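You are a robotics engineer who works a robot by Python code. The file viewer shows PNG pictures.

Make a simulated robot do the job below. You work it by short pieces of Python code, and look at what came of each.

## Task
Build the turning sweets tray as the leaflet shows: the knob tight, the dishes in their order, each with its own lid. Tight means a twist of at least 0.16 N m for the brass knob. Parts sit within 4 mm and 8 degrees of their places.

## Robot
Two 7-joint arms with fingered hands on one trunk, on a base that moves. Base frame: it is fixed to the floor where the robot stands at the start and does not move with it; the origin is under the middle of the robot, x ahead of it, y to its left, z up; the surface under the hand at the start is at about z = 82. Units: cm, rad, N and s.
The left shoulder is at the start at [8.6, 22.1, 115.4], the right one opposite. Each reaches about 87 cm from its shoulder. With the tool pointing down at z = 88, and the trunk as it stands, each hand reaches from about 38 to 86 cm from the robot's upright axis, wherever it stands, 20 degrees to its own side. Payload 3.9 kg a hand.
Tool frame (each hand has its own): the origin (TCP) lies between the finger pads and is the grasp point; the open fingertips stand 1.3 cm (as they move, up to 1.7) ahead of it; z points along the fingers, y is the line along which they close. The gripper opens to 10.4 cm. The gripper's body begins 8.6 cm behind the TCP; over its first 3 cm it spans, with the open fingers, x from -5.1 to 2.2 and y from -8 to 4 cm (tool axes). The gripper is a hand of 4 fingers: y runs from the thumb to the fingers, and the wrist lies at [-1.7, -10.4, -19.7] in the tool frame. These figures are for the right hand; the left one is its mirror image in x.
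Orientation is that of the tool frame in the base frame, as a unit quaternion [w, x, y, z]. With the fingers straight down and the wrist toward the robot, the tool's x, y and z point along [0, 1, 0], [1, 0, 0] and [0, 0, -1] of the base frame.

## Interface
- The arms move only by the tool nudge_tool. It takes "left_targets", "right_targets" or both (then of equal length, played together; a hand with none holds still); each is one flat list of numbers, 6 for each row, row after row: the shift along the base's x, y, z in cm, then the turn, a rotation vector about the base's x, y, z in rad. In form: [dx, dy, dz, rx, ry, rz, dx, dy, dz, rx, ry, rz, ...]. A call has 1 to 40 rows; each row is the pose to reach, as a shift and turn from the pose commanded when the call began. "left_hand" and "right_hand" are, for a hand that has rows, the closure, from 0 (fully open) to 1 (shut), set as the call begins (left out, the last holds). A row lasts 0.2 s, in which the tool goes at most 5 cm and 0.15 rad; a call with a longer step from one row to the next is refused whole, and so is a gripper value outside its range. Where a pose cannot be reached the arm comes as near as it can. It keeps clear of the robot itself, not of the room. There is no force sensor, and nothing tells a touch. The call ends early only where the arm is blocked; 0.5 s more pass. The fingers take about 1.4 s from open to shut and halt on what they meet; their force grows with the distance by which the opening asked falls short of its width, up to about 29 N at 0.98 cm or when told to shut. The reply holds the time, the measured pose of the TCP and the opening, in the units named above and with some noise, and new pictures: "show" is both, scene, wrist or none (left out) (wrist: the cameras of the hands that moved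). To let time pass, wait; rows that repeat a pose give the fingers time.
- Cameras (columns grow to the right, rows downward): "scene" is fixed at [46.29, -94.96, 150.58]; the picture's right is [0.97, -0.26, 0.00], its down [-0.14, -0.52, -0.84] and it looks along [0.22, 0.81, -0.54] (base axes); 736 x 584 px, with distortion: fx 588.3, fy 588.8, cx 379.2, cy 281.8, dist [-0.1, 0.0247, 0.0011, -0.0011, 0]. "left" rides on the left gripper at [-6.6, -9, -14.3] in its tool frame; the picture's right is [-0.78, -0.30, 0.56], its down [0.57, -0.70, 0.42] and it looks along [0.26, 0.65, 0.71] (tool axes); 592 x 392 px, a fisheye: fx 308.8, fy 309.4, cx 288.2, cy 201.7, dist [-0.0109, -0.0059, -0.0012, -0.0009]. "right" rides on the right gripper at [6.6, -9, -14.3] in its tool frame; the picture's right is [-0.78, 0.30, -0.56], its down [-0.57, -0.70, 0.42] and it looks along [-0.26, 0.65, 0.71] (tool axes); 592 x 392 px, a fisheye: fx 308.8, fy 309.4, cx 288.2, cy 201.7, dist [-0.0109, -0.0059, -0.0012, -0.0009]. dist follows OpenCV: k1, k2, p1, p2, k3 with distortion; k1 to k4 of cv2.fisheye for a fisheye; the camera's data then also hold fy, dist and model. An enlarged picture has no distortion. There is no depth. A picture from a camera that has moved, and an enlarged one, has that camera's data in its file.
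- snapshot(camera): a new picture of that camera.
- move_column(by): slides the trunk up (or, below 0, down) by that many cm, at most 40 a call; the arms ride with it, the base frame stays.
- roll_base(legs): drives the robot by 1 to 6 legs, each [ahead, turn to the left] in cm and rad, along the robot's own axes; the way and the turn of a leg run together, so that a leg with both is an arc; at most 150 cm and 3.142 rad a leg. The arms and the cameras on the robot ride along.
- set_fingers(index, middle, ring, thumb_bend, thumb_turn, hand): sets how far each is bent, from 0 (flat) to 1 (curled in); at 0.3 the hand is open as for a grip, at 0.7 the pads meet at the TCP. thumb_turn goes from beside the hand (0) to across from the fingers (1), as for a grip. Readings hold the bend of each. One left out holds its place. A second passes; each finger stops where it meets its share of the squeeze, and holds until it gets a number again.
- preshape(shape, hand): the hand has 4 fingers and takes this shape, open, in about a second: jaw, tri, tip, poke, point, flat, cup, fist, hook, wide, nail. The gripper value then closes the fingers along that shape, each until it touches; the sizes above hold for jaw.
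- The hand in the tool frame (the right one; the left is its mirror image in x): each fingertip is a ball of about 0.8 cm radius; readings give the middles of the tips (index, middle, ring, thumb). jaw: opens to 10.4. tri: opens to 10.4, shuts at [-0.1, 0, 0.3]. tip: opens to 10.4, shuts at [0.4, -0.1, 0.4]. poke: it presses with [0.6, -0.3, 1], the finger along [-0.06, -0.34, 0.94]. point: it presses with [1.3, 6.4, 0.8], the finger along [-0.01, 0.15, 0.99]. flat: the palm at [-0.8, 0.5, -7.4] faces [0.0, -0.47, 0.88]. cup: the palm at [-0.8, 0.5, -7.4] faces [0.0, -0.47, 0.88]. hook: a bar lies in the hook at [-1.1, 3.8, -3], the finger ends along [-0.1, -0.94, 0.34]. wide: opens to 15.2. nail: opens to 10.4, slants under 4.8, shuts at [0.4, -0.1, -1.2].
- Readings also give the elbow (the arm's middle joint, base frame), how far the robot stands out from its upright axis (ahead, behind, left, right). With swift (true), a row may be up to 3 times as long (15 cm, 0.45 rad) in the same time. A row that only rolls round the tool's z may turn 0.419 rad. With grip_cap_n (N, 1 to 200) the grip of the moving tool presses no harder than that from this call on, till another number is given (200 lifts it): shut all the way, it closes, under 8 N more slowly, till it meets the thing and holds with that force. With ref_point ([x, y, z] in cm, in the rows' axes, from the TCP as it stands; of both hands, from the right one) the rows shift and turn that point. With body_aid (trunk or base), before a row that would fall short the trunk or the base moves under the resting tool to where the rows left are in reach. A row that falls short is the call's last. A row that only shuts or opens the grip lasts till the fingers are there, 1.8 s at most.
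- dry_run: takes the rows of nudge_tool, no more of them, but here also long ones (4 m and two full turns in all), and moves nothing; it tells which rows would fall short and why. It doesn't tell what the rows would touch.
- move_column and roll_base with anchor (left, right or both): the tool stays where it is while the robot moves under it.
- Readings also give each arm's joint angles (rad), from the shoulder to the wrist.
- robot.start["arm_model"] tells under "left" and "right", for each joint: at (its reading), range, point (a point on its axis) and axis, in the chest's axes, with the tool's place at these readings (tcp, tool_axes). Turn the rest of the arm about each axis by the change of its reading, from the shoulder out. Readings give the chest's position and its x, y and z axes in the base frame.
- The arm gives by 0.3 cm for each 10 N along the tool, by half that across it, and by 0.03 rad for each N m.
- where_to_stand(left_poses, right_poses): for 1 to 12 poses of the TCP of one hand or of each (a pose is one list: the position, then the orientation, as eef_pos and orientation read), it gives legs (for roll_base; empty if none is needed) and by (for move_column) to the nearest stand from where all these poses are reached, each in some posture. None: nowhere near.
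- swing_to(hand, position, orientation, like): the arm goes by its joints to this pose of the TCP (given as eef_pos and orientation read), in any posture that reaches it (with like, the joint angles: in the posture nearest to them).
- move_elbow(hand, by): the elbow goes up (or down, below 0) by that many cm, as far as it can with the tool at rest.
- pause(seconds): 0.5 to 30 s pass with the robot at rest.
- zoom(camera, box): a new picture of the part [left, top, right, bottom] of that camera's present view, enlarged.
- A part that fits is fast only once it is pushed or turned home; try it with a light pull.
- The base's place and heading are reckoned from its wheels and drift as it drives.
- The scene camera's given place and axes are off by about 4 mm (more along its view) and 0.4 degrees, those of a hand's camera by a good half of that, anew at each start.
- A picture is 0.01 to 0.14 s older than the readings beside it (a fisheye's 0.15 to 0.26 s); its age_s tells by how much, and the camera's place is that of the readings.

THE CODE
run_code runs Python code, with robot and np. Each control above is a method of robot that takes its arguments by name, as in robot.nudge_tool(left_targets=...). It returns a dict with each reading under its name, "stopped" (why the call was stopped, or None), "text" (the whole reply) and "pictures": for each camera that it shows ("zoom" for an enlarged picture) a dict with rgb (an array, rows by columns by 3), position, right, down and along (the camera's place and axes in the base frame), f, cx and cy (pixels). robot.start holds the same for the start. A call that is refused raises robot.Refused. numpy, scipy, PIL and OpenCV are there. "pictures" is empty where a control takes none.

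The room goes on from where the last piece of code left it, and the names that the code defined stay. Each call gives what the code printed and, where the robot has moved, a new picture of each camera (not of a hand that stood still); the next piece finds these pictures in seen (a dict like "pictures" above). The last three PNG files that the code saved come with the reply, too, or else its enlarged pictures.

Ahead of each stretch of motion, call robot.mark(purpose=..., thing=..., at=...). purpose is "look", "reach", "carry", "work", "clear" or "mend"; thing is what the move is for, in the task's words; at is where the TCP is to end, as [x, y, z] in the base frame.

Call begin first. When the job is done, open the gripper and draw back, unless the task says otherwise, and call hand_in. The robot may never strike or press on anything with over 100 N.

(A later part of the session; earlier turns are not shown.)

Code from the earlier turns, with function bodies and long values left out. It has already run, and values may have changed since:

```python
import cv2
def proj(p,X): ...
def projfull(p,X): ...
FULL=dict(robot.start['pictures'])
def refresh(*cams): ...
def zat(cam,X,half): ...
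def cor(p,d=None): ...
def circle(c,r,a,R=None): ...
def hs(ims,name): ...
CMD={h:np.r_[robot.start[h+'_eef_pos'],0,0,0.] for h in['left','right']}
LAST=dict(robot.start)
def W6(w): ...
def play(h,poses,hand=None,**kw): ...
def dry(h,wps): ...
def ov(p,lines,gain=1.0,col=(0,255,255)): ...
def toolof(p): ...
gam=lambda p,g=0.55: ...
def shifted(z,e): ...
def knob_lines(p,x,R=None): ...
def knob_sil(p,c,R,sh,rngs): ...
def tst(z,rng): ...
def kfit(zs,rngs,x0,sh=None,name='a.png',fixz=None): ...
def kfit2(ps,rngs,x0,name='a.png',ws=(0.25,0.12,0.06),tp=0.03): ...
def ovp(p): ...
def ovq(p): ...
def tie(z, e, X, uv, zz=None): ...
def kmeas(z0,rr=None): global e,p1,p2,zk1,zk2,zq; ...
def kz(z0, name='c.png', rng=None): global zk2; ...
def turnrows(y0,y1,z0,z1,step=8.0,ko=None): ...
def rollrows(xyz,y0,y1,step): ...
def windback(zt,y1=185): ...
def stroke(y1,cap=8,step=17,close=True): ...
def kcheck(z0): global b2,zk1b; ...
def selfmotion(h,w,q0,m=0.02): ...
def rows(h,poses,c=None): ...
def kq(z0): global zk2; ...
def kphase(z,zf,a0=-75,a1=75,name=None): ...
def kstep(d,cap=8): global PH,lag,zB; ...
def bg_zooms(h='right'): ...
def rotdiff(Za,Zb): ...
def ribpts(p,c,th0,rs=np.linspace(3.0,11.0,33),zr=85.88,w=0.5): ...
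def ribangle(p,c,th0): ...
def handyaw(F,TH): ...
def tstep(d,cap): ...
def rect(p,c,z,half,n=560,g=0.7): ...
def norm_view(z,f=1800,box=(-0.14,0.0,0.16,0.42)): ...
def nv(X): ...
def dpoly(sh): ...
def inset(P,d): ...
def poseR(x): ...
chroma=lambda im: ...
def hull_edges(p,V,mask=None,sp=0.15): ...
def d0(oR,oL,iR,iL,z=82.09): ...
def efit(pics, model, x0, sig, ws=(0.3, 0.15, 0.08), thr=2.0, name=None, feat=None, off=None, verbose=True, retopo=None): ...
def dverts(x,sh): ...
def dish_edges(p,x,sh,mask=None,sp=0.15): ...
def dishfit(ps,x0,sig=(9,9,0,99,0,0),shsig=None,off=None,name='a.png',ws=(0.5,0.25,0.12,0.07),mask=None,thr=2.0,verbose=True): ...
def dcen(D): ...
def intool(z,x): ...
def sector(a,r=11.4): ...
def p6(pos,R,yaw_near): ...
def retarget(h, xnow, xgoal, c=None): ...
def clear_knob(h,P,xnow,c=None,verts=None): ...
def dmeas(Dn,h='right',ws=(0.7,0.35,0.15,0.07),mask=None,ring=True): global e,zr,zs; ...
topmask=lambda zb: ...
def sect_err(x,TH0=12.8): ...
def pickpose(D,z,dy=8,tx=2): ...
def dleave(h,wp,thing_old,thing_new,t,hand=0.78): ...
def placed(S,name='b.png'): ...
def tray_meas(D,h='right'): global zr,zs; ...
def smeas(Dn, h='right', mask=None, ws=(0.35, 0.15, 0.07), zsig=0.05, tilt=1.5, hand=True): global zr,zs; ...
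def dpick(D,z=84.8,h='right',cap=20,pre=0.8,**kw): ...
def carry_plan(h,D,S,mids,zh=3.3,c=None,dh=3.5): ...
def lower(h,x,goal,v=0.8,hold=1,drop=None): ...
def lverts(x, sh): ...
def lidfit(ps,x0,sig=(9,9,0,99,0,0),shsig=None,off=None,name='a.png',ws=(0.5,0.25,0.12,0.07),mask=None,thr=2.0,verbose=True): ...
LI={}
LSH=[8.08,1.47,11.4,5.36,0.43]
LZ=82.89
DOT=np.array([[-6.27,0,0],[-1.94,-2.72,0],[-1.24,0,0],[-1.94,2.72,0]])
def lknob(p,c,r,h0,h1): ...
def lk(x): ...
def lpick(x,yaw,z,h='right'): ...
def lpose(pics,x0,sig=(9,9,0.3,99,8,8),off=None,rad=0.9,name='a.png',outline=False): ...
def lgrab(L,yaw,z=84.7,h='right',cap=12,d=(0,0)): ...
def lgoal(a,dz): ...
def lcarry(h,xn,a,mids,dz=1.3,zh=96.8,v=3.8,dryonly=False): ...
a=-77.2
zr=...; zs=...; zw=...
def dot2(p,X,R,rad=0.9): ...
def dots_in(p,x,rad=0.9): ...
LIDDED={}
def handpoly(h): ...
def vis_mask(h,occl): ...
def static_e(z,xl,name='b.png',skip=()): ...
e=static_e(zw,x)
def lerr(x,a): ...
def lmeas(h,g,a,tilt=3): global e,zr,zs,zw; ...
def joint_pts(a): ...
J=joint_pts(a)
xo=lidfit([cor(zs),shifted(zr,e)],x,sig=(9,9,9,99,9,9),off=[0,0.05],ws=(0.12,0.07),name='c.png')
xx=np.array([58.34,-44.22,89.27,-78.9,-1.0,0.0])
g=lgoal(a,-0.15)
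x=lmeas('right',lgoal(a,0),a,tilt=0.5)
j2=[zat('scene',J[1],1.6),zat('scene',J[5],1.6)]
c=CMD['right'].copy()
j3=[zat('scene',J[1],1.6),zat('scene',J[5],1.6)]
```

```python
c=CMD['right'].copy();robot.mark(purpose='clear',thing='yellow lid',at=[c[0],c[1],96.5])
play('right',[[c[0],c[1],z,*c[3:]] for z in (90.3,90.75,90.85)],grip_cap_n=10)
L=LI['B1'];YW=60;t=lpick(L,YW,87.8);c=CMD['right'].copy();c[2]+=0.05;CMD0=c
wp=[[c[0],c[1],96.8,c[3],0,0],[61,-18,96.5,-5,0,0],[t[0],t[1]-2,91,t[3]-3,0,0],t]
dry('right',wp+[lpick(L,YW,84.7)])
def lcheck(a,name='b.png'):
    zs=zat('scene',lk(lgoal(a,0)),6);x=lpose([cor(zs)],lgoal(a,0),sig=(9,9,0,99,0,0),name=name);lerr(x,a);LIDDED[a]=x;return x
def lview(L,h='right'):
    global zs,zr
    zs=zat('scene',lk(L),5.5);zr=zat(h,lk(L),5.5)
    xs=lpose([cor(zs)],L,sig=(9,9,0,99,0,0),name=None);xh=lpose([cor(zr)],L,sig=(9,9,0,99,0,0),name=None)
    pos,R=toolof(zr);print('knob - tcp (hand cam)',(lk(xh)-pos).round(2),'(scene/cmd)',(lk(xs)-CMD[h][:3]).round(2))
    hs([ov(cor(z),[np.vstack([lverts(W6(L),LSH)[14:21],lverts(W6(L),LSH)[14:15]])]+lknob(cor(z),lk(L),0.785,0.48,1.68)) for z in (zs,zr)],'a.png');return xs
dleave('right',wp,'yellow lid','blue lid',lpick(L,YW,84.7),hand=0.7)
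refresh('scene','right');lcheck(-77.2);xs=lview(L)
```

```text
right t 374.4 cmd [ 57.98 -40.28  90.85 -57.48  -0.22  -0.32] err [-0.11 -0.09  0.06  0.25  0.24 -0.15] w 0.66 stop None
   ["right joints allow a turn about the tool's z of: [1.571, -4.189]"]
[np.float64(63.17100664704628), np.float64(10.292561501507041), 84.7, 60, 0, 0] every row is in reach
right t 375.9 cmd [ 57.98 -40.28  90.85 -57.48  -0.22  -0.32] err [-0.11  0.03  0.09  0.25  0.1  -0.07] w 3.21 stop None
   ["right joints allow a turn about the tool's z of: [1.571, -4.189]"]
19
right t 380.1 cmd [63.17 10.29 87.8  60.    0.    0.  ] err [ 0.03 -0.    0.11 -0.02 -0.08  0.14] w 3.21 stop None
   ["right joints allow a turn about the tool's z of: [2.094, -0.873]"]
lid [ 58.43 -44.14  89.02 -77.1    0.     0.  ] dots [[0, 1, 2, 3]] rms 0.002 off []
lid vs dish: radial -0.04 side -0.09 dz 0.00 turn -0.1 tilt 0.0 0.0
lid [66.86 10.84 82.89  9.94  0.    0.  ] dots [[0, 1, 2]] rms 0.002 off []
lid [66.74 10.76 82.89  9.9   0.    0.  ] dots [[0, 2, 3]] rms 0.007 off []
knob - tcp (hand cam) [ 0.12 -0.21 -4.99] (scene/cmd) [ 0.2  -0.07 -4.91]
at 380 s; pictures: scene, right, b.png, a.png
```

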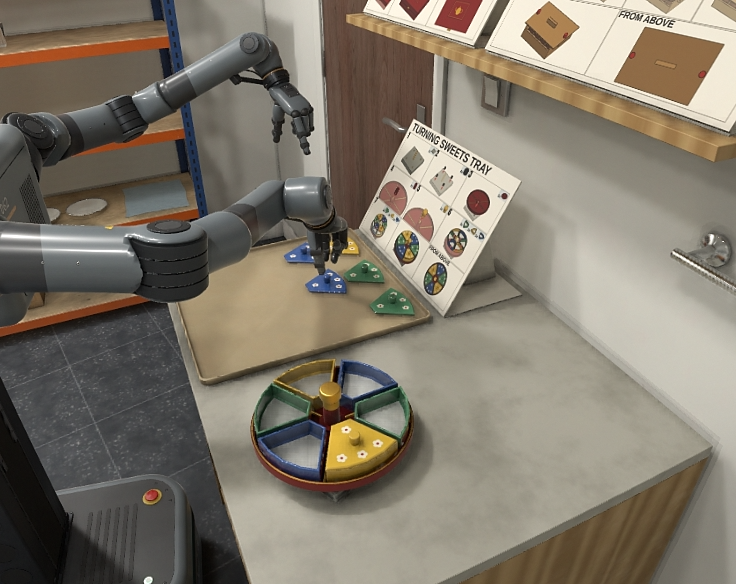

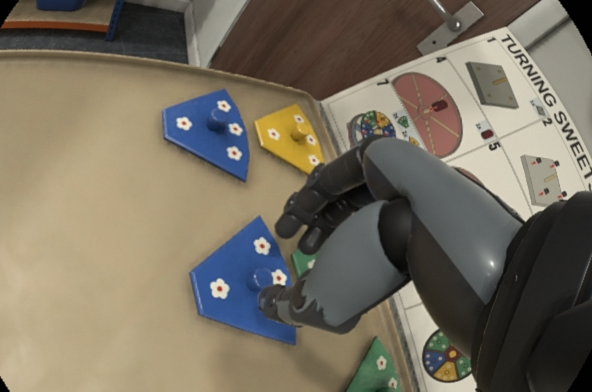

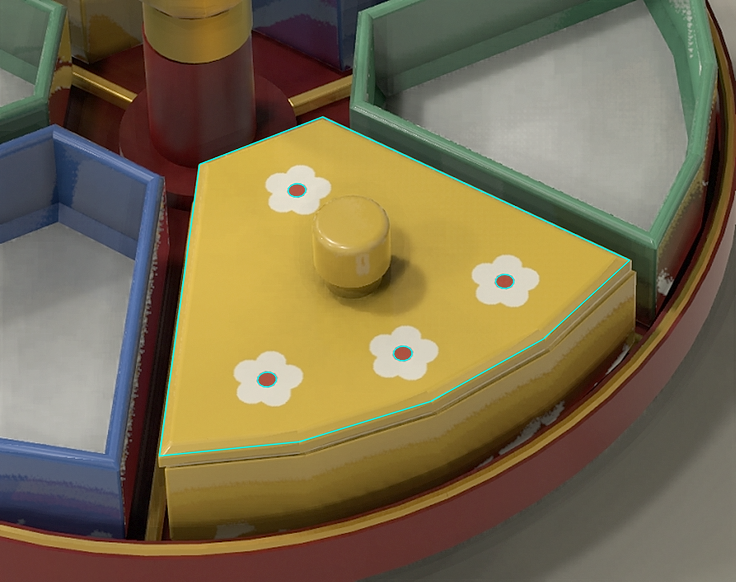

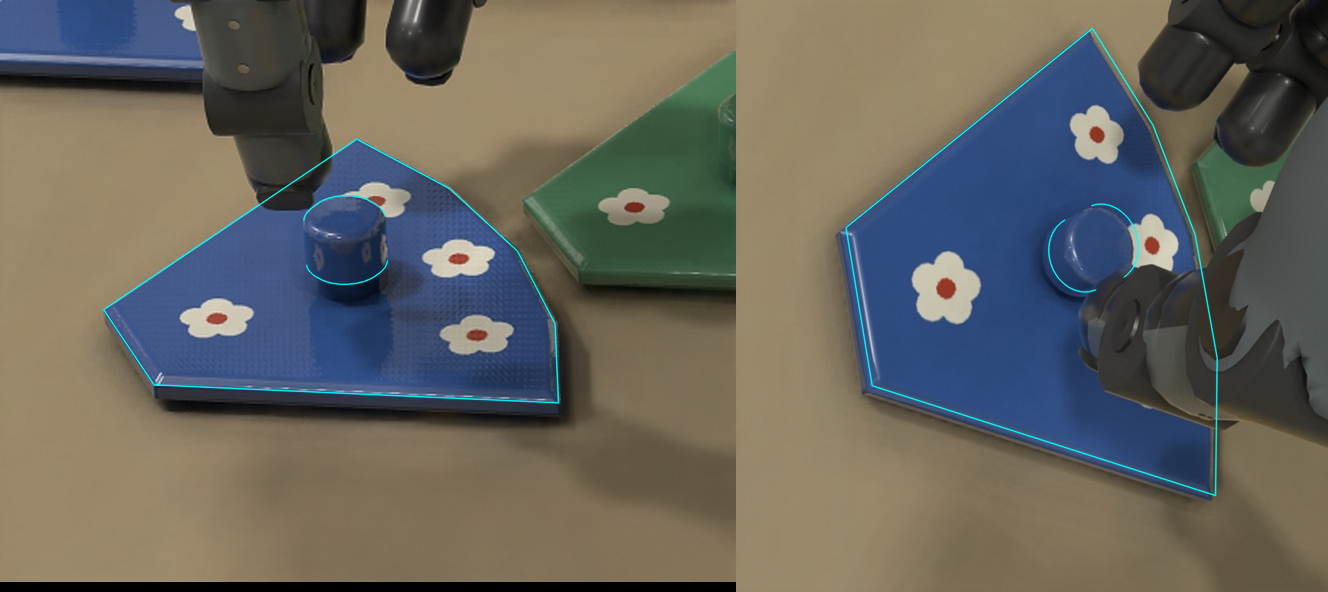

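```python
a=-137.2
t=lgrab(L,YW,84.72,d=(-0.03,-0.08))
xn=[L[0],L[1],LZ+0.03,L[3]-1.5,0,0]
P,ok=lcarry('right',xn,a,[[55,-14,97.4,-10]],zh=97.4,dz=1.0)
if ok:
    robot.mark(purpose='carry',thing='blue lid',at=[float(P[-1][0]),float(P[-1][1]),90.8])
    play('right',list(P)+[P[-1]]*2)
    x=lmeas('right',lgoal(a,1.0),a)
```

```text
right t 381.5 cmd [63.14 10.21 84.72 60.    0.    0.  ] err [ 0.01 -0.    0.01 -0.27 -0.08  0.14] w 3.21 stop None
   ["right joints allow a turn about the tool's z of: [2.094, -0.698]"]
right t 383.0 cmd [63.14 10.21 84.72 60.    0.    0.  ] err [ 0.01  0.03  0.04 -0.27 -0.08  0.14] w 0.86 stop None
   ["right joints allow a turn about the tool's z of: [2.094, -0.698]"]
[[0.8, 1.02, 0.41], [-1.05, 1.01, 0.41], [-2.95, -0.74, -5.39], [-0.01, -1.6, 0.3]]
24 knob clearance 1.6 [ 50.2 -38.2  91.8 -85.8   0.    0. ] every row is in reach
right t 388.4 cmd [ 50.19 -38.18  91.82 -85.82   0.     0.  ] err [-0.15 -0.05  0.08  0.06 -0.22 -0.24] w 0.57 stop None
   ["right joints allow a turn about the tool's z of: [0.698, -1.745]"]
fit [ 0.054  0.128 -0.237 -0.125 -0.028  0.021] n [274] med 0.014 off []
lid [  47.19  -40.71   89.86 -138.38   -0.33    1.02] dots [[1, 2, 3], [0]] rms 0.003 off [[0.02, -0.0, -0.0]]
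lid vs dish: radial 0.14 side -0.20 dz 0.90 turn -1.0 tilt -0.3 1.0
at 388 s; pictures: scene, right, b.png, a.png
```

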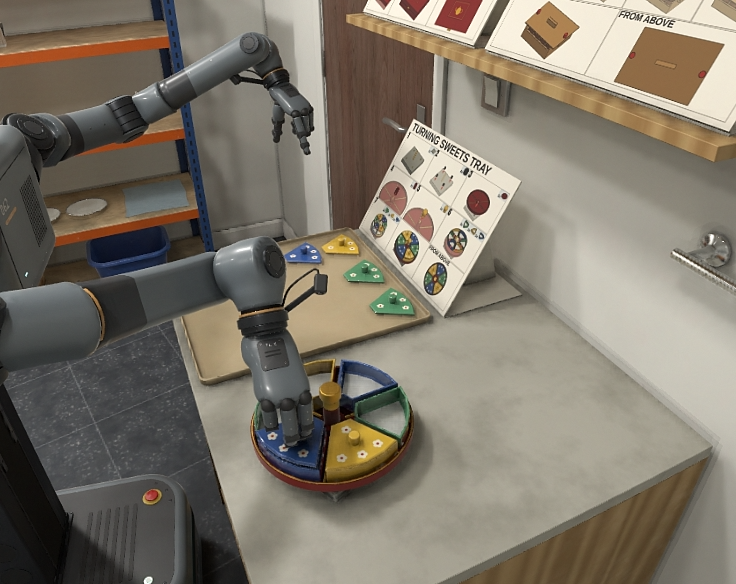

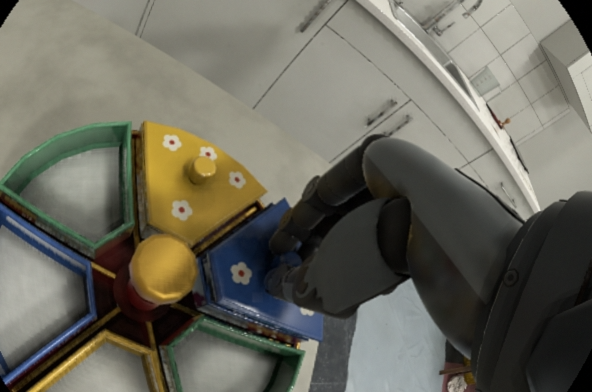

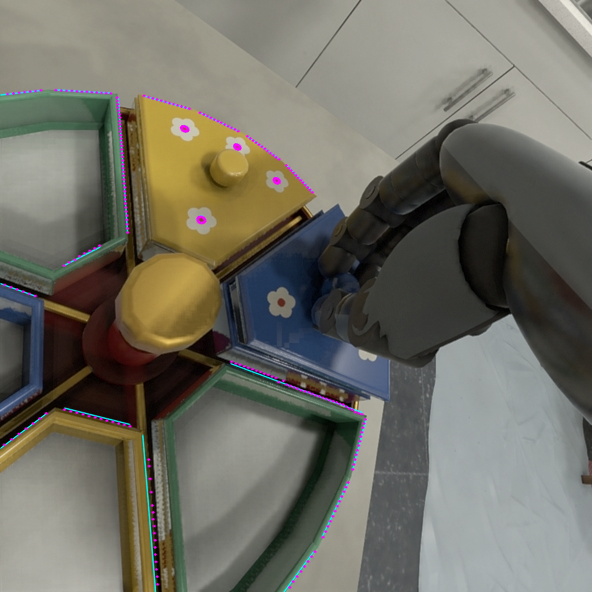

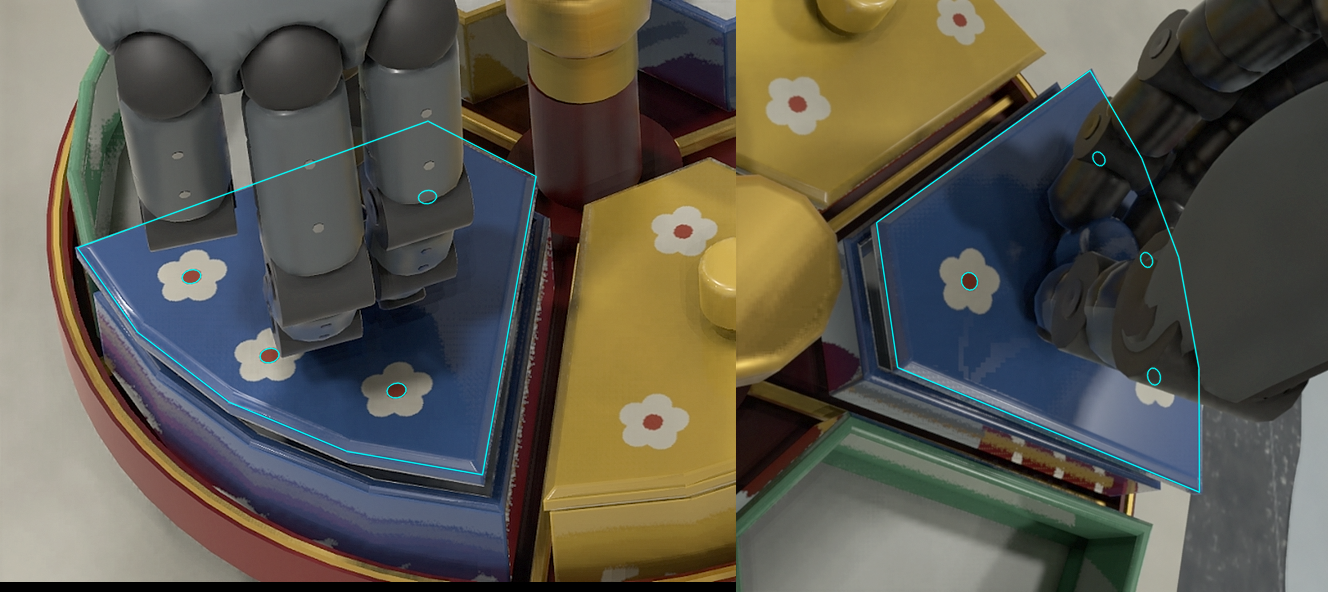

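```python
def lseat(h,x,a,over=0.15):
    xx=np.array(x[:6]);k=lk(xx);xx[4:]*=0.6;xx[:3]+=k-lk(xx)
    lower(h,xx,lgoal(a,-over),v=0.4,hold=2,drop=0.2)
    x=lmeas(h,lgoal(a,0),a,tilt=1.5);J=joint_pts(a)
    hs([gam(zat('scene',J[i],1.8),0.7) for i in (1,5)],'c.png');return x
x=lseat('right',x,a)
```

```text
right t 390.1 cmd [ 50.44 -38.21  90.77 -84.84  -0.53  -0.37] err [-0.08 -0.07  0.09 -0.   -0.03 -0.  ] w 0.58 stop None
   ["right joints allow a turn about the tool's z of: [0.698, -1.745]"]
fit [-0.068 -0.023 -0.095 -0.064  0.073  0.062] n [310] med 0.014 off []
lid [  47.59  -40.87   88.98 -137.32    0.03    0.57] dots [[1, 2, 3], [0]] rms 0.002 off [[0.02, -0.0, -0.0]]
lid vs dish: radial -0.04 side 0.13 dz -0.01 turn 0.1 tilt 0.0 0.6
at 390 s; pictures: scene, right, b.png, a.png, c.png
```

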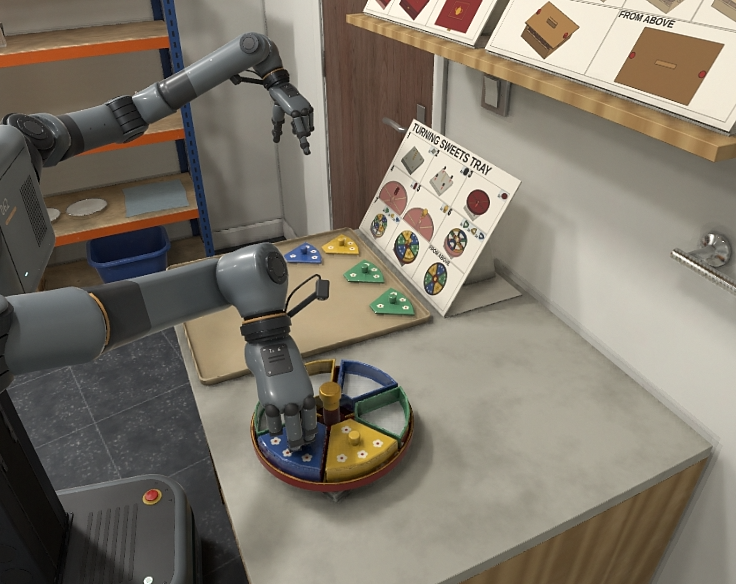

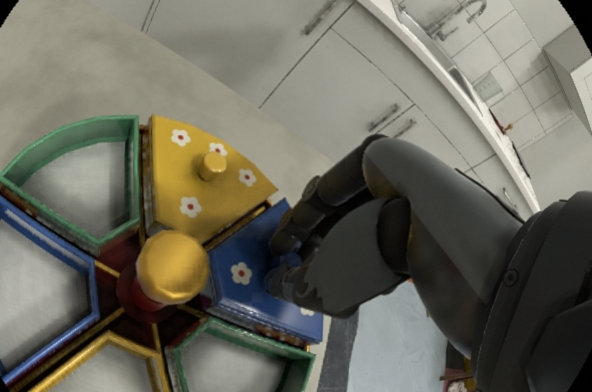

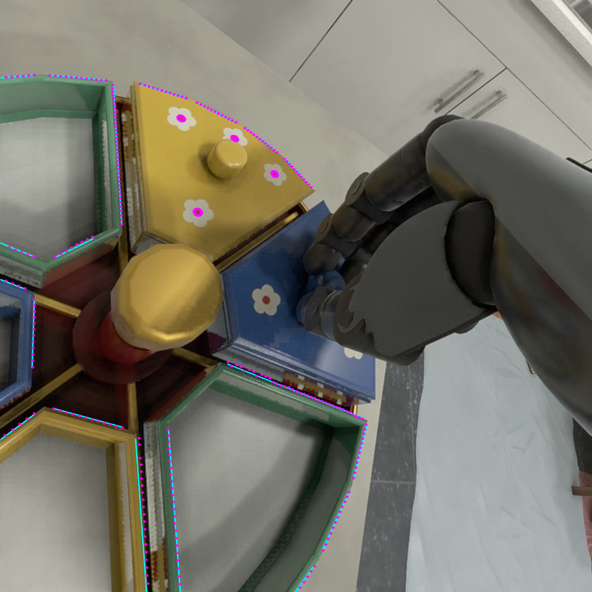

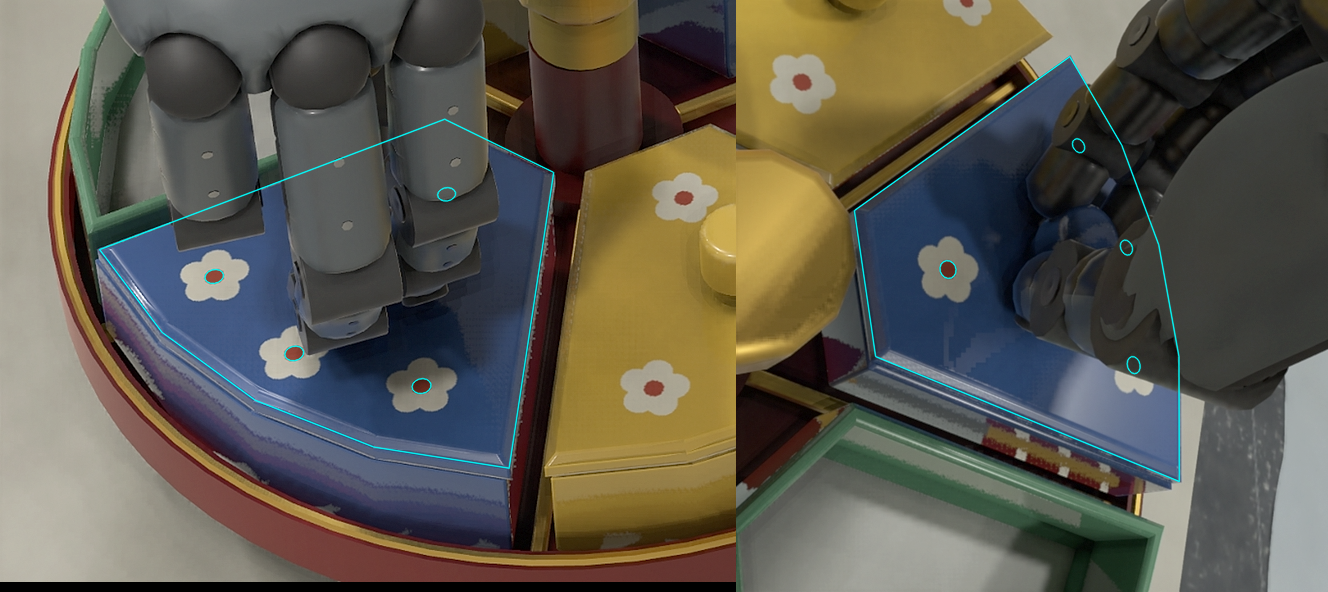

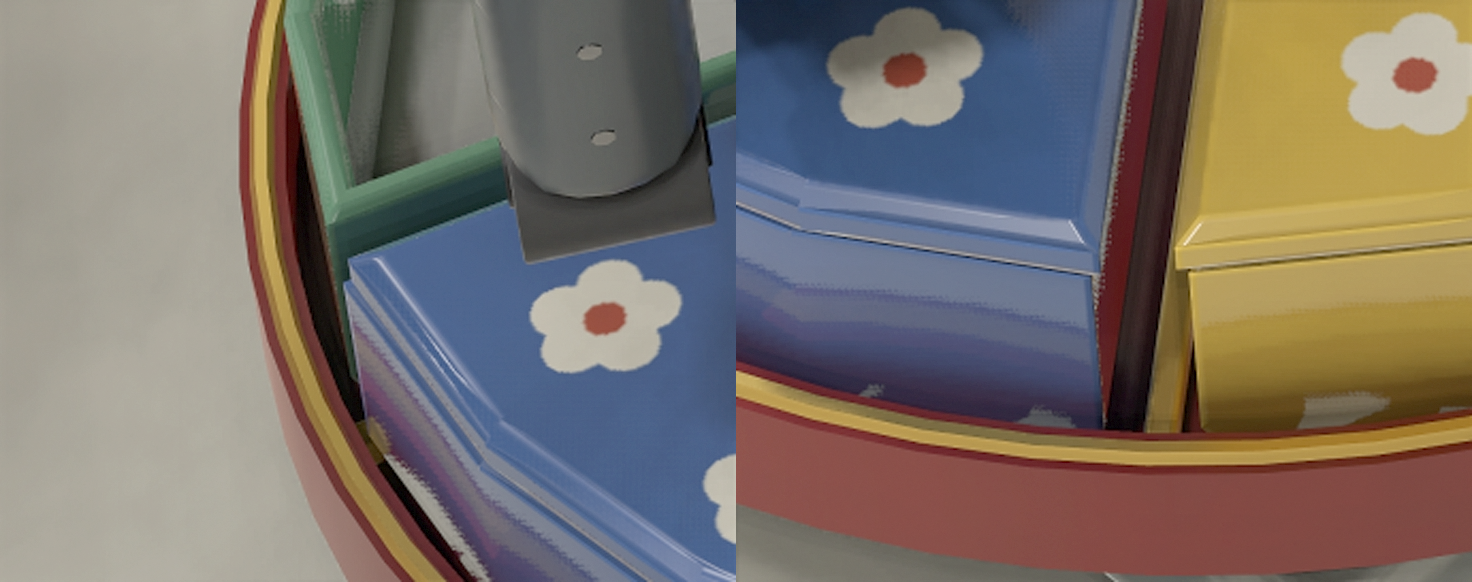

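```python
L=LI['G1'];YW=5;t=lpick(L,YW,87.8);c=CMD['right'].copy()
wp=[[c[0],c[1],96.8,c[3],0,0],[60,-23,96.8,-45,0,0],[t[0]-1,t[1]-1.5,91,t[3]-3,0,0],t]
dry('right',wp+[lpick(L,YW,84.7)])
dleave('right',wp,'blue lid','green lid',lpick(L,YW,84.7),hand=0.7)
refresh('scene','right');lcheck(-137.2);xs=lview(L)
```

```text
[np.float64(74.6148741388772), np.float64(-0.7414363319036921), 84.7, 5, 0, 0] every row is in reach
right t 391.6 cmd [ 50.44 -38.21  90.77 -84.84  -0.53  -0.37] err [-0.07 -0.06 -0.09 -0.   -0.03 -0.  ] w 3.28 stop None
   ["right joints allow a turn about the tool's z of: [0.698, -1.745]"]
16
right t 395.5 cmd [74.61 -0.74 87.8   5.    0.    0.  ] err [ 0.11 -0.14 -0.03  0.27  0.08 -0.08] w 3.25 stop None
   ["right joints allow a turn about the tool's z of: [0.873, -0.873]"]
lid [  47.58  -40.88   89.02 -137.35    0.      0.  ] dots [[0, 1, 2, 3]] rms 0.001 off []
lid vs dish: radial -0.03 side 0.13 dz 0.00 turn 0.0 tilt 0.0 0.0
lid [78.17 -0.33 82.89  9.93  0.    0.  ] dots [[0, 1, 2]] rms 0.002 off []
lid [78.21 -0.65 82.89 10.45  0.    0.  ] dots [[0, 1, 2, 3]] rms 0.013 off []
knob - tcp (hand cam) [ 0.02 -0.27 -5.01] (scene/cmd) [ 0.06 -0.2  -4.91]
at 395 s; pictures: scene, right, b.png, a.png
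```

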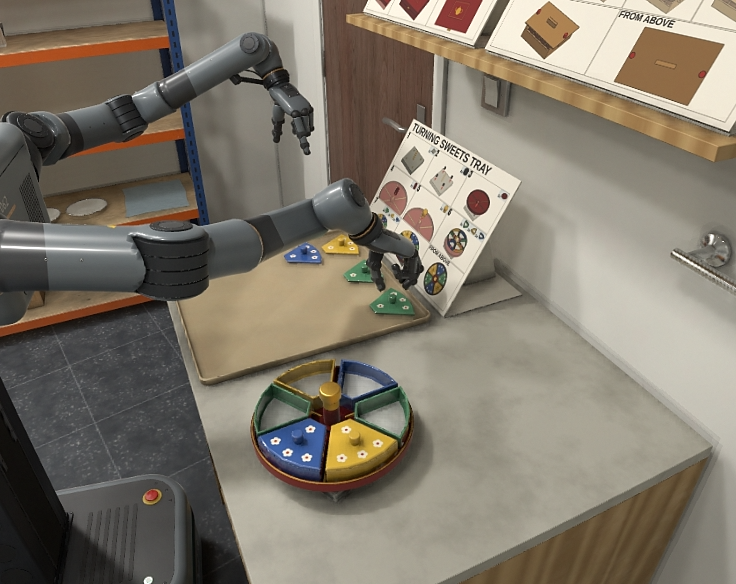

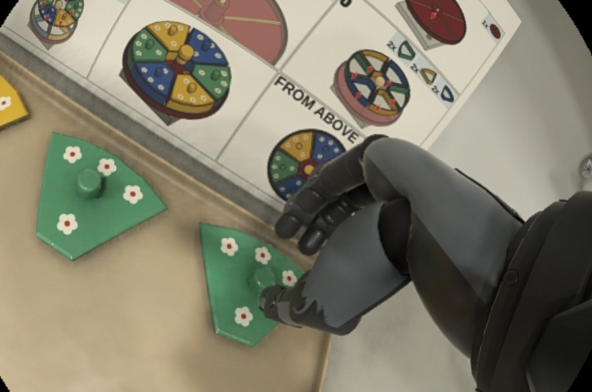

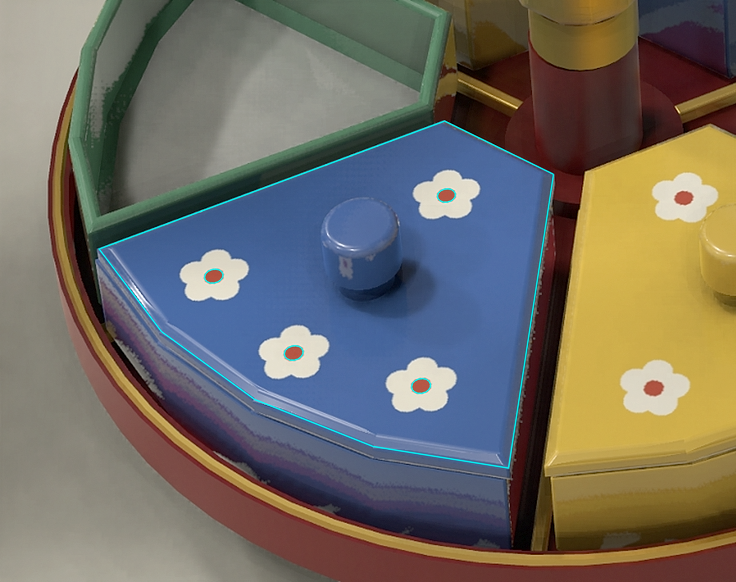

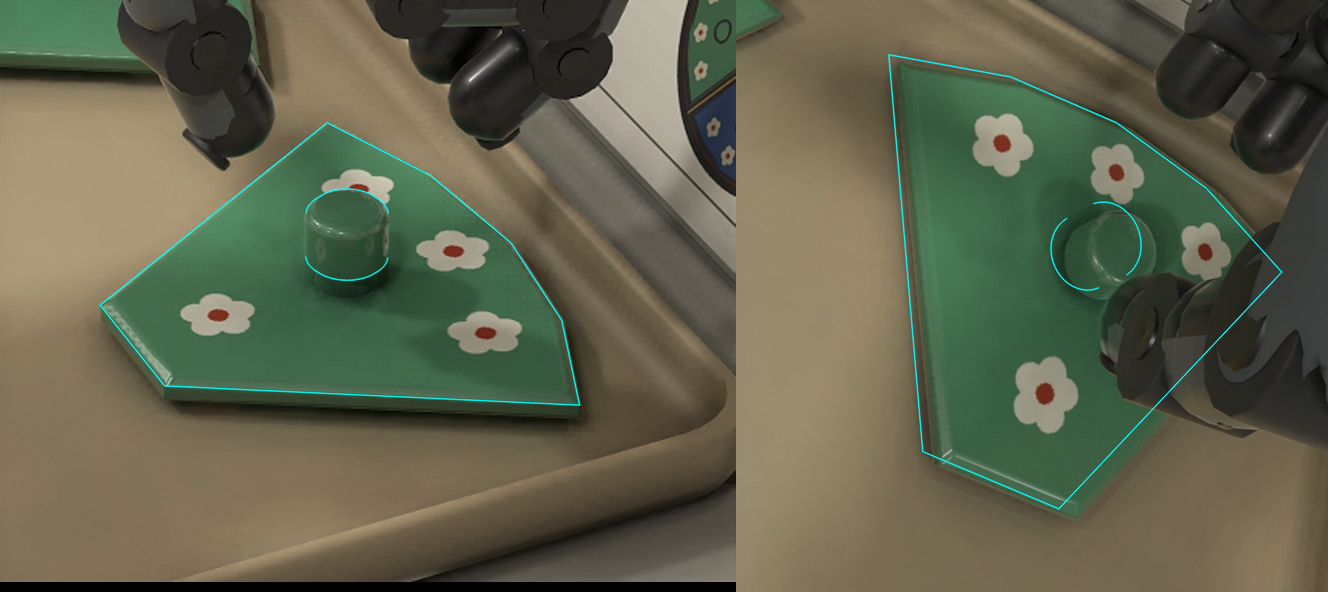

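```python
a=162.8
t=lgrab(L,YW,84.74,d=(-0.03,-0.06))
xn=[L[0],L[1],LZ+0.03,L[3]-1.5,0,0]
P,ok=lcarry('right',xn,a,[[62,-12,94.5,65],[49.5,-23,94.5,135]],dz=1.0)
if ok:
    robot.mark(purpose='carry',thing='green lid',at=[float(P[-1][0]),float(P[-1][1]),90.8])
    play('right',list(P)+[P[-1]]*2)
    x=lmeas('right',lgoal(a,1.0),a)
```

```text
right t 396.7 cmd [74.58 -0.8  84.74  5.    0.    0.  ] err [ 0.12 -0.07  0.06  0.27  0.08 -0.08] w 3.25 stop None
   ["right joints allow a turn about the tool's z of: [0.873, -0.873]"]
right t 398.2 cmd [74.58 -0.8  84.74  5.    0.    0.  ] err [ 0.13 -0.07  0.1   0.27  0.08 -0.08] w 0.7 stop None
   ["right joints allow a turn about the tool's z of: [0.873, -0.873]"]
[[0.78, 0.87, 0.47], [-1.13, 0.93, 0.42], [-2.93, -0.73, -5.46], [-0.01, -1.81, 0.26]]
24 knob clearance 1.6 [ 48.6 -30.8  91.8 158.6   0.    0. ] every row is in reach
right t 403.6 cmd [ 48.56 -30.82  91.84 158.6    0.     0.  ] err [-0.01 -0.18 -0.15 -0.2   0.    0.  ] w 0.7 stop None
   ["right joints allow a turn about the tool's z of: [2.094, -1.222]"]
fit [ 0.091 -0.253 -0.174  0.163 -0.08  -0.095] n [279] med 0.016 off []
lid [ 45.47 -29.68  89.8  160.86  -1.49  -0.04] dots [[0, 3], [0]] rms 0.003 off [[-0.03, 0.01, 0.01]]
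lid vs dish: radial -0.33 side -0.01 dz 0.78 turn -1.2 tilt -1.5 -0.0
at 404 s; pictures: scene, right, b.png, a.png
```

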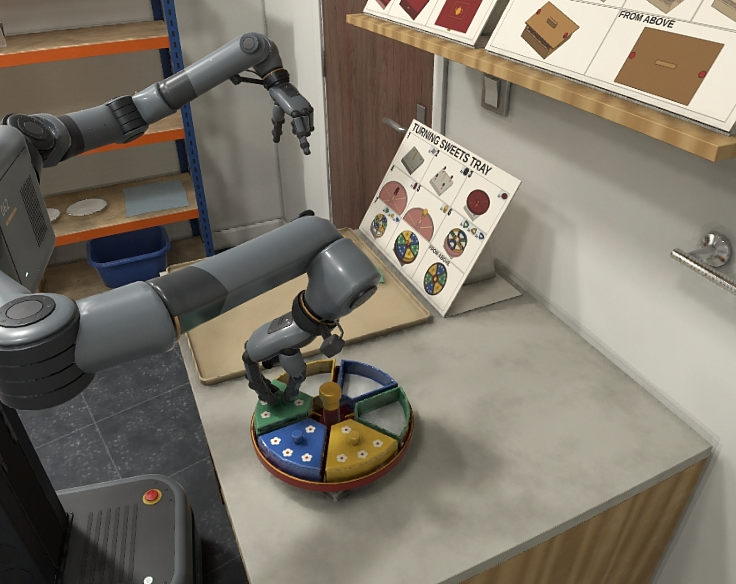

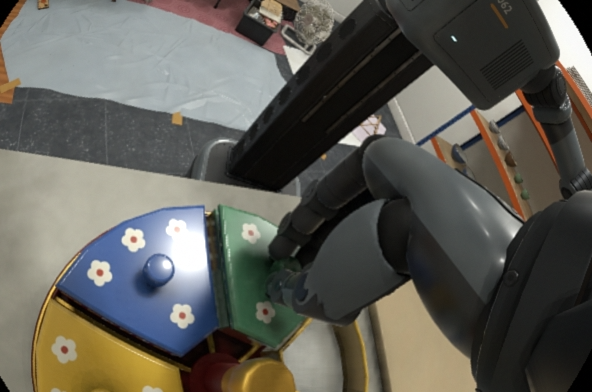

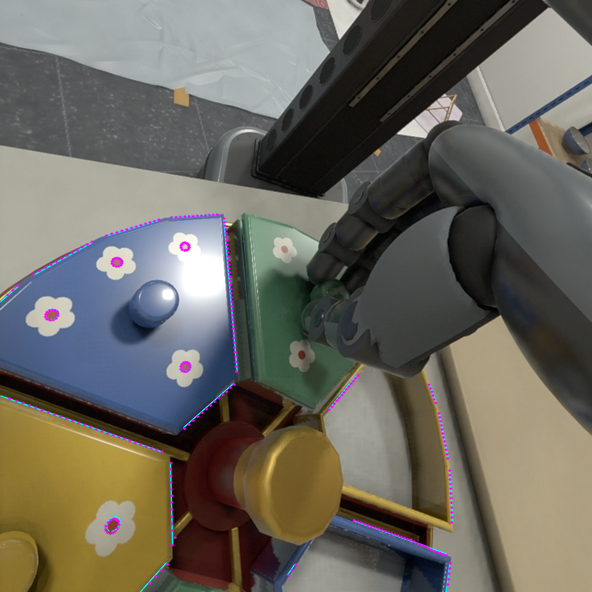

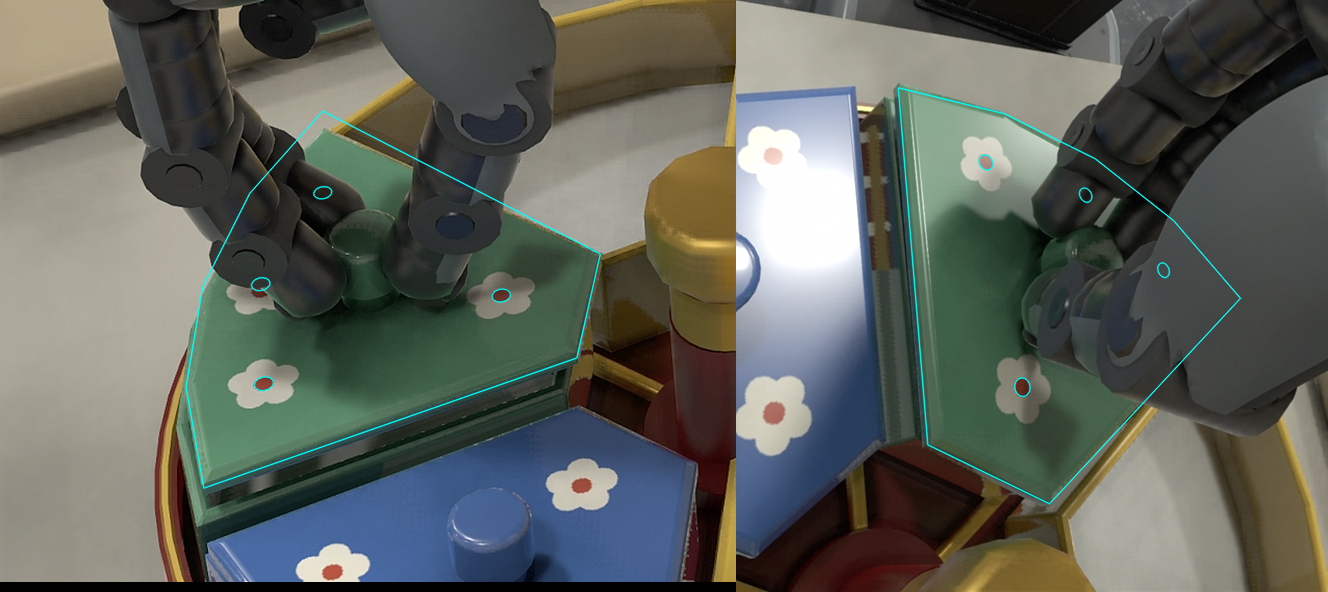

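```python
def lfit2(ps,x0,off,name='a.png',ws=(0.35,0.18,0.08),tilt=4):
    vis=[[i for i,u,a in dots_in(p,x0)] for p in ps];h=ps[-1]['cam']
    F=dict(FULL[h]);F['cam']=h;F=cor(F);hp=handpoly(h).astype(np.float32) if h!='scene' else None
    def mk(p,X):
        if p['cam']=='scene':
            U=proj(p,X).astype(int);U[:,0]=np.clip(U[:,0],0,p['rgb'].shape[1]-1);U[:,1]=np.clip(U[:,1],0,p['rgb'].shape[0]-1)
            c=np.array(x0[:3])+poseR(W6(x0[:6]))@[-3.8,0,0];Xi=X+(c-X)/np.linalg.norm(c-X,axis=1)[:,None]*0.55;Ui=np.clip(proj(p,Xi).astype(int),0,[p['rgb'].shape[1]-1,p['rgb'].shape[0]-1])
            col=p['rgb'][Ui[:,1],Ui[:,0]].astype(float);return (col.max(1)-col.min(1))/(col.max(1)+5)>0.28
        return np.array([cv2.pointPolygonTest(hp,(float(u[0]),float(u[1])),False)<0 for u in projfull(F,X)])
    def topo(x):
        for p,v in zip(ps,vis):p['ed']=hull_edges(p,lverts(x,LSH),mk,0.2);p['vd']=v
    def m(p,x):
        V=lverts(x,LSH);R=poseR(x);return [V[i]+t[:,None]*(V[j]-V[i]) for i,j,t in p['ed']]+[circle(R@DOT[i]+x[:3],0.185,np.linspace(0,2*np.pi,25)[:-1],R) for i in p['vd']]
    return efit(ps,m,W6(x0[:6]),[9,9,0.5,99,tilt,tilt],ws,1.5,name,chroma,off,False,topo)
x=lfit2([cor(zs),shifted(zr,e)],x,[0,0.04]);lerr(x,a)
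def lmeas(h,g,a,tilt=3):
    global zs,zr,zw,e
    refresh('scene',h);zs=zat('scene',lk(g),6);zr=zat(h,lk(g),6);zw=zat(h,lk(g),11)
    e=static_e(zw,W6(g),name=None);x=lpose([cor(zs),shifted(zr,e)],g,off=[0,0.03],sig=(9,9,0.3,99,tilt,tilt),name=None);lerr(x,a)
    x=lfit2([cor(zs),shifted(zr,e)],x,[0,0.04]);lerr(x,a);return x
```

```text
lid vs dish: radial -0.35 side 0.14 dz 0.85 turn 0.1 tilt 1.0 0.3
at 404 s; pictures: a.png
```

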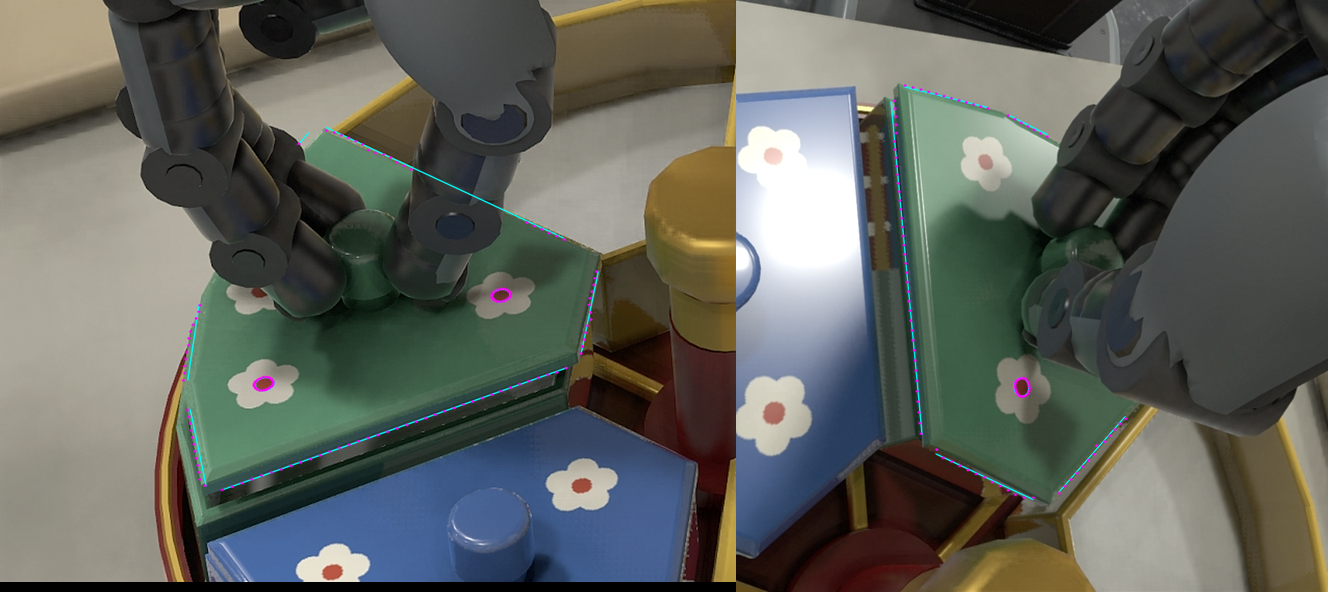

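```python
x=lseat('right',x,a)
```

```text
right t 405.3 cmd [ 48.28 -30.6   90.84 158.55  -0.23  -0.59] err [-0.11 -0.1   0.06 -0.06  0.23  0.17] w 0.62 stop None
   ["right joints allow a turn about the tool's z of: [2.094, -1.222]"]
fit [ 0.025 -0.206 -0.338  0.296 -0.188  0.006] n [273] med 0.011 off []
lid [ 45.13 -29.4   89.   161.31  -0.02  -0.03] dots [[0, 3], [0, 3]] rms 0.001 off [[-0.01, 0.01, 0.01]]
lid vs dish: radial 0.08 side -0.19 dz -0.03 turn -0.7 tilt -0.0 -0.0
lid vs dish: radial -0.01 side 0.10 dz 0.26 turn -0.2 tilt -0.6 -0.8
at 405 s; pictures: scene, right, a.png, c.png
```

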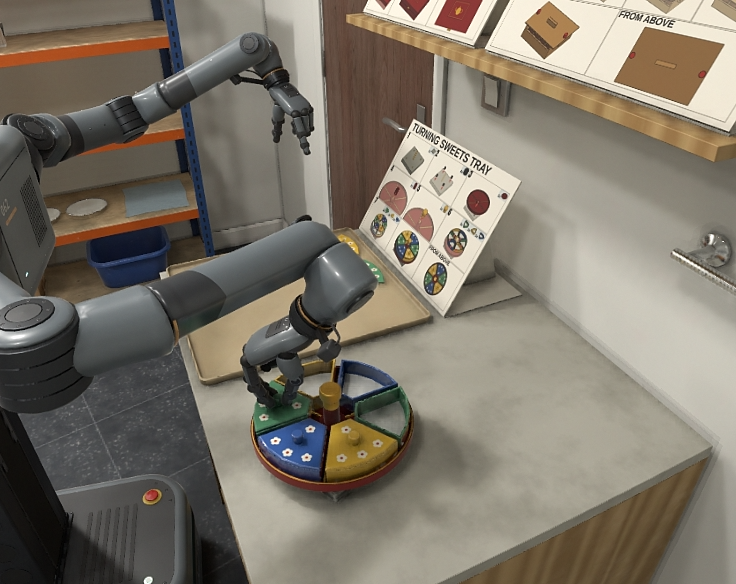

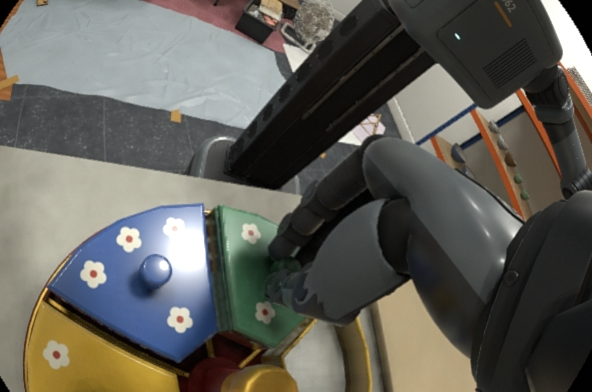

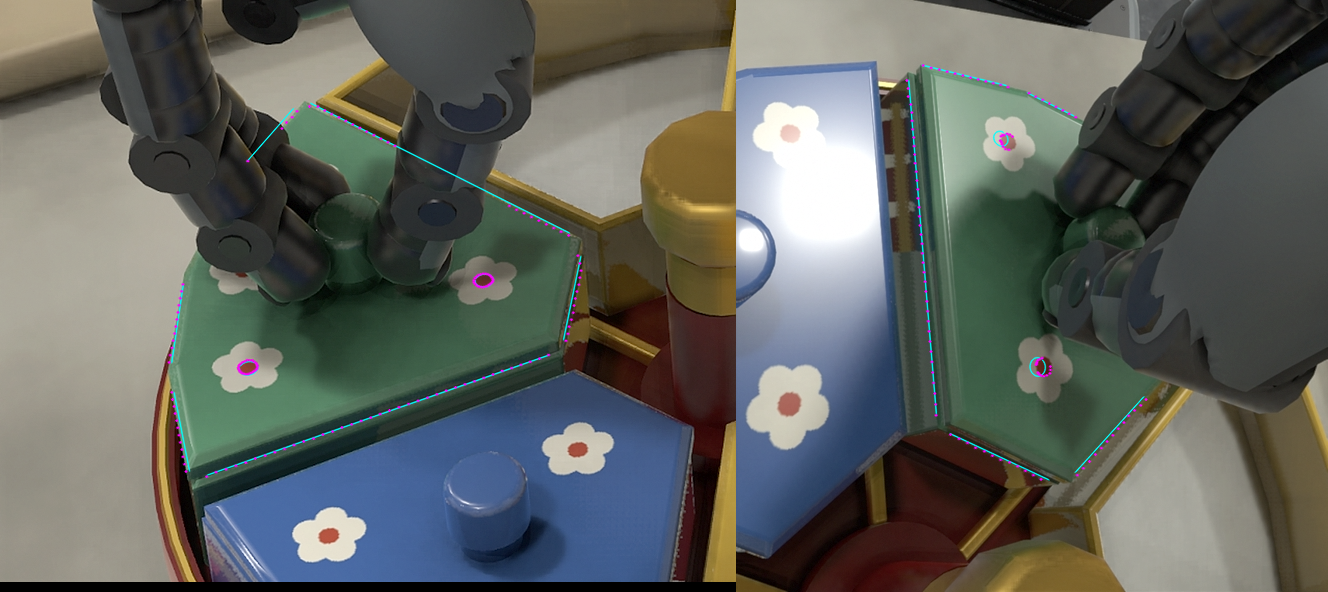

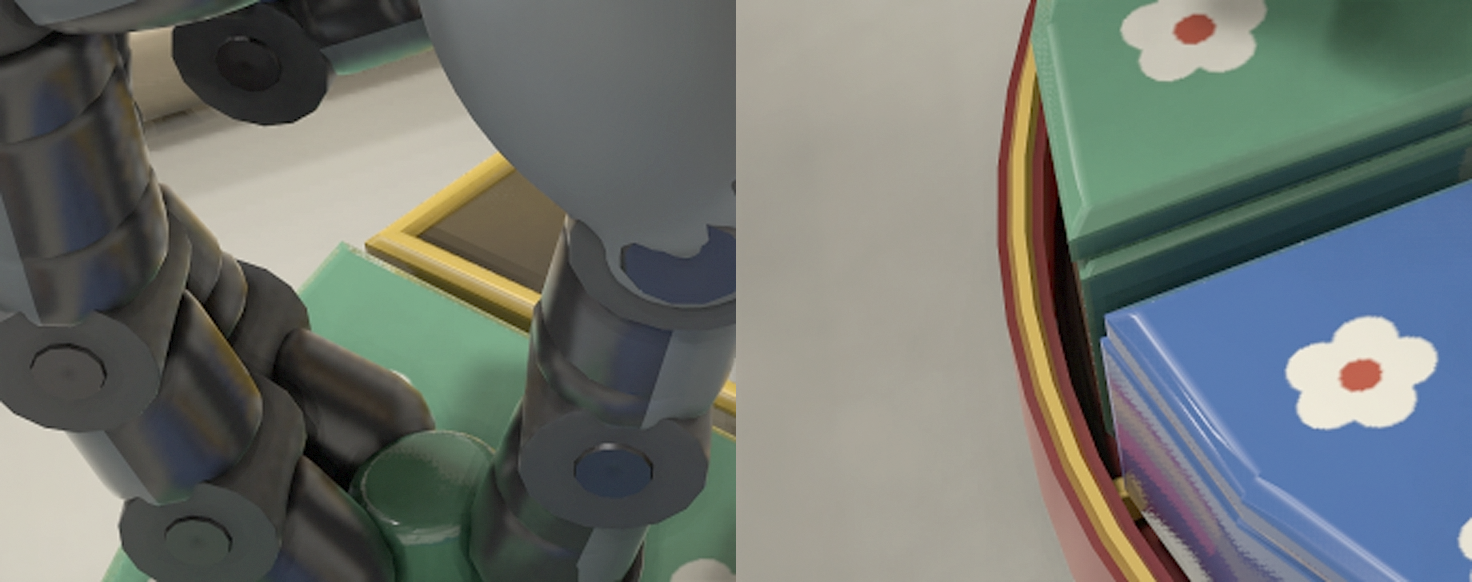

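```python
def lmeas(h,g,a,tilt=3,outline=True):
    global zs,zr,zw,e
    refresh('scene',h);zs=zat('scene',lk(g),6);zr=zat(h,lk(g),6);zw=zat(h,lk(g),11)
    e=static_e(zw,W6(g),name=None);x=lpose([cor(zs),shifted(zr,e)],g,off=[0,0.03],sig=(9,9,0.3,99,tilt,tilt),name=None if outline else 'a.png');lerr(x,a)
    if outline:x=lfit2([cor(zs),shifted(zr,e)],x,[0,0.04]);lerr(x,a)
    return x
def lseat(h,x,a,over=0.13):
    xx=np.array(x[:6]);k=lk(xx);xx[4:]*=0.6;xx[:3]+=k-lk(xx)
    lower(h,xx,lgoal(a,-over),v=0.4,hold=2,drop=0.2)
    x=lmeas(h,lgoal(a,0),a,tilt=1.5,outline=False);J=joint_pts(a)
    hs([gam(zat('scene',J[i],1.8),0.7) for i in (1,5)],'c.png');return x
c=CMD['right'].copy();c[:3]+=[0.0,-0.18,0.08];play('right',[c,c])
L=LI['G2'];YW=25;t=lpick(L,YW,87.8);c=CMD['right'].copy()
wp=[[c[0],c[1],95.5,c[3],0,0],[56,-12,95.5,95,0,0],[t[0]-1.5,t[1]-1.5,91,t[3]+3,0,0],t]
dry('right',wp+[lpick(L,YW,84.7)])
dleave('right',wp,'green lid','green lid',lpick(L,YW,84.7),hand=0.7)
refresh('scene','right');lcheck(162.8);xs=lview(L)
```

```text
right t 405.8 cmd [ 48.28 -30.78  90.92 158.55  -0.23  -0.59] err [ 0.03  0.05 -0.   -0.06  0.23  0.17] w 0.62 stop None
   ["right joints allow a turn about the tool's z of: [2.094, -1.222]"]
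[np.float64(71.95364325421309), np.float64(12.2408755213027), 84.7, 25, 0, 0] every row is in reach
right t 407.4 cmd [ 48.28 -30.78  90.92 158.55  -0.23  -0.59] err [ 0.    0.01 -0.01 -0.06  0.23  0.17] w 3.13 stop None
   ["right joints allow a turn about the tool's z of: [2.094, -1.222]"]
20
right t 411.9 cmd [71.95 12.24 87.8  25.    0.    0.  ] err [-0.07 -0.25  0.06  0.16 -0.04  0.16] w 3.13 stop None
   ["right joints allow a turn about the tool's z of: [0.698, -0.524]"]
lid [ 45.2  -29.5   89.02 160.93   0.     0.  ] dots [[0, 1, 2, 3]] rms 0.002 off []
lid vs dish: radial -0.01 side -0.10 dz 0.00 turn -1.1 tilt 0.0 0.0
lid [75.58 12.69 82.89  9.95  0.    0.  ] dots [[0, 1, 2]] rms 0.002 off []
lid [75.72 12.41 82.89  9.9   0.    0.  ] dots [[0, 2, 3]] rms 0.022 off []
knob - tcp (hand cam) [ 0.38 -0.29 -5.13] (scene/cmd) [ 0.13 -0.16 -4.91]
at 412 s; pictures: scene, right, b.png, a.png
```

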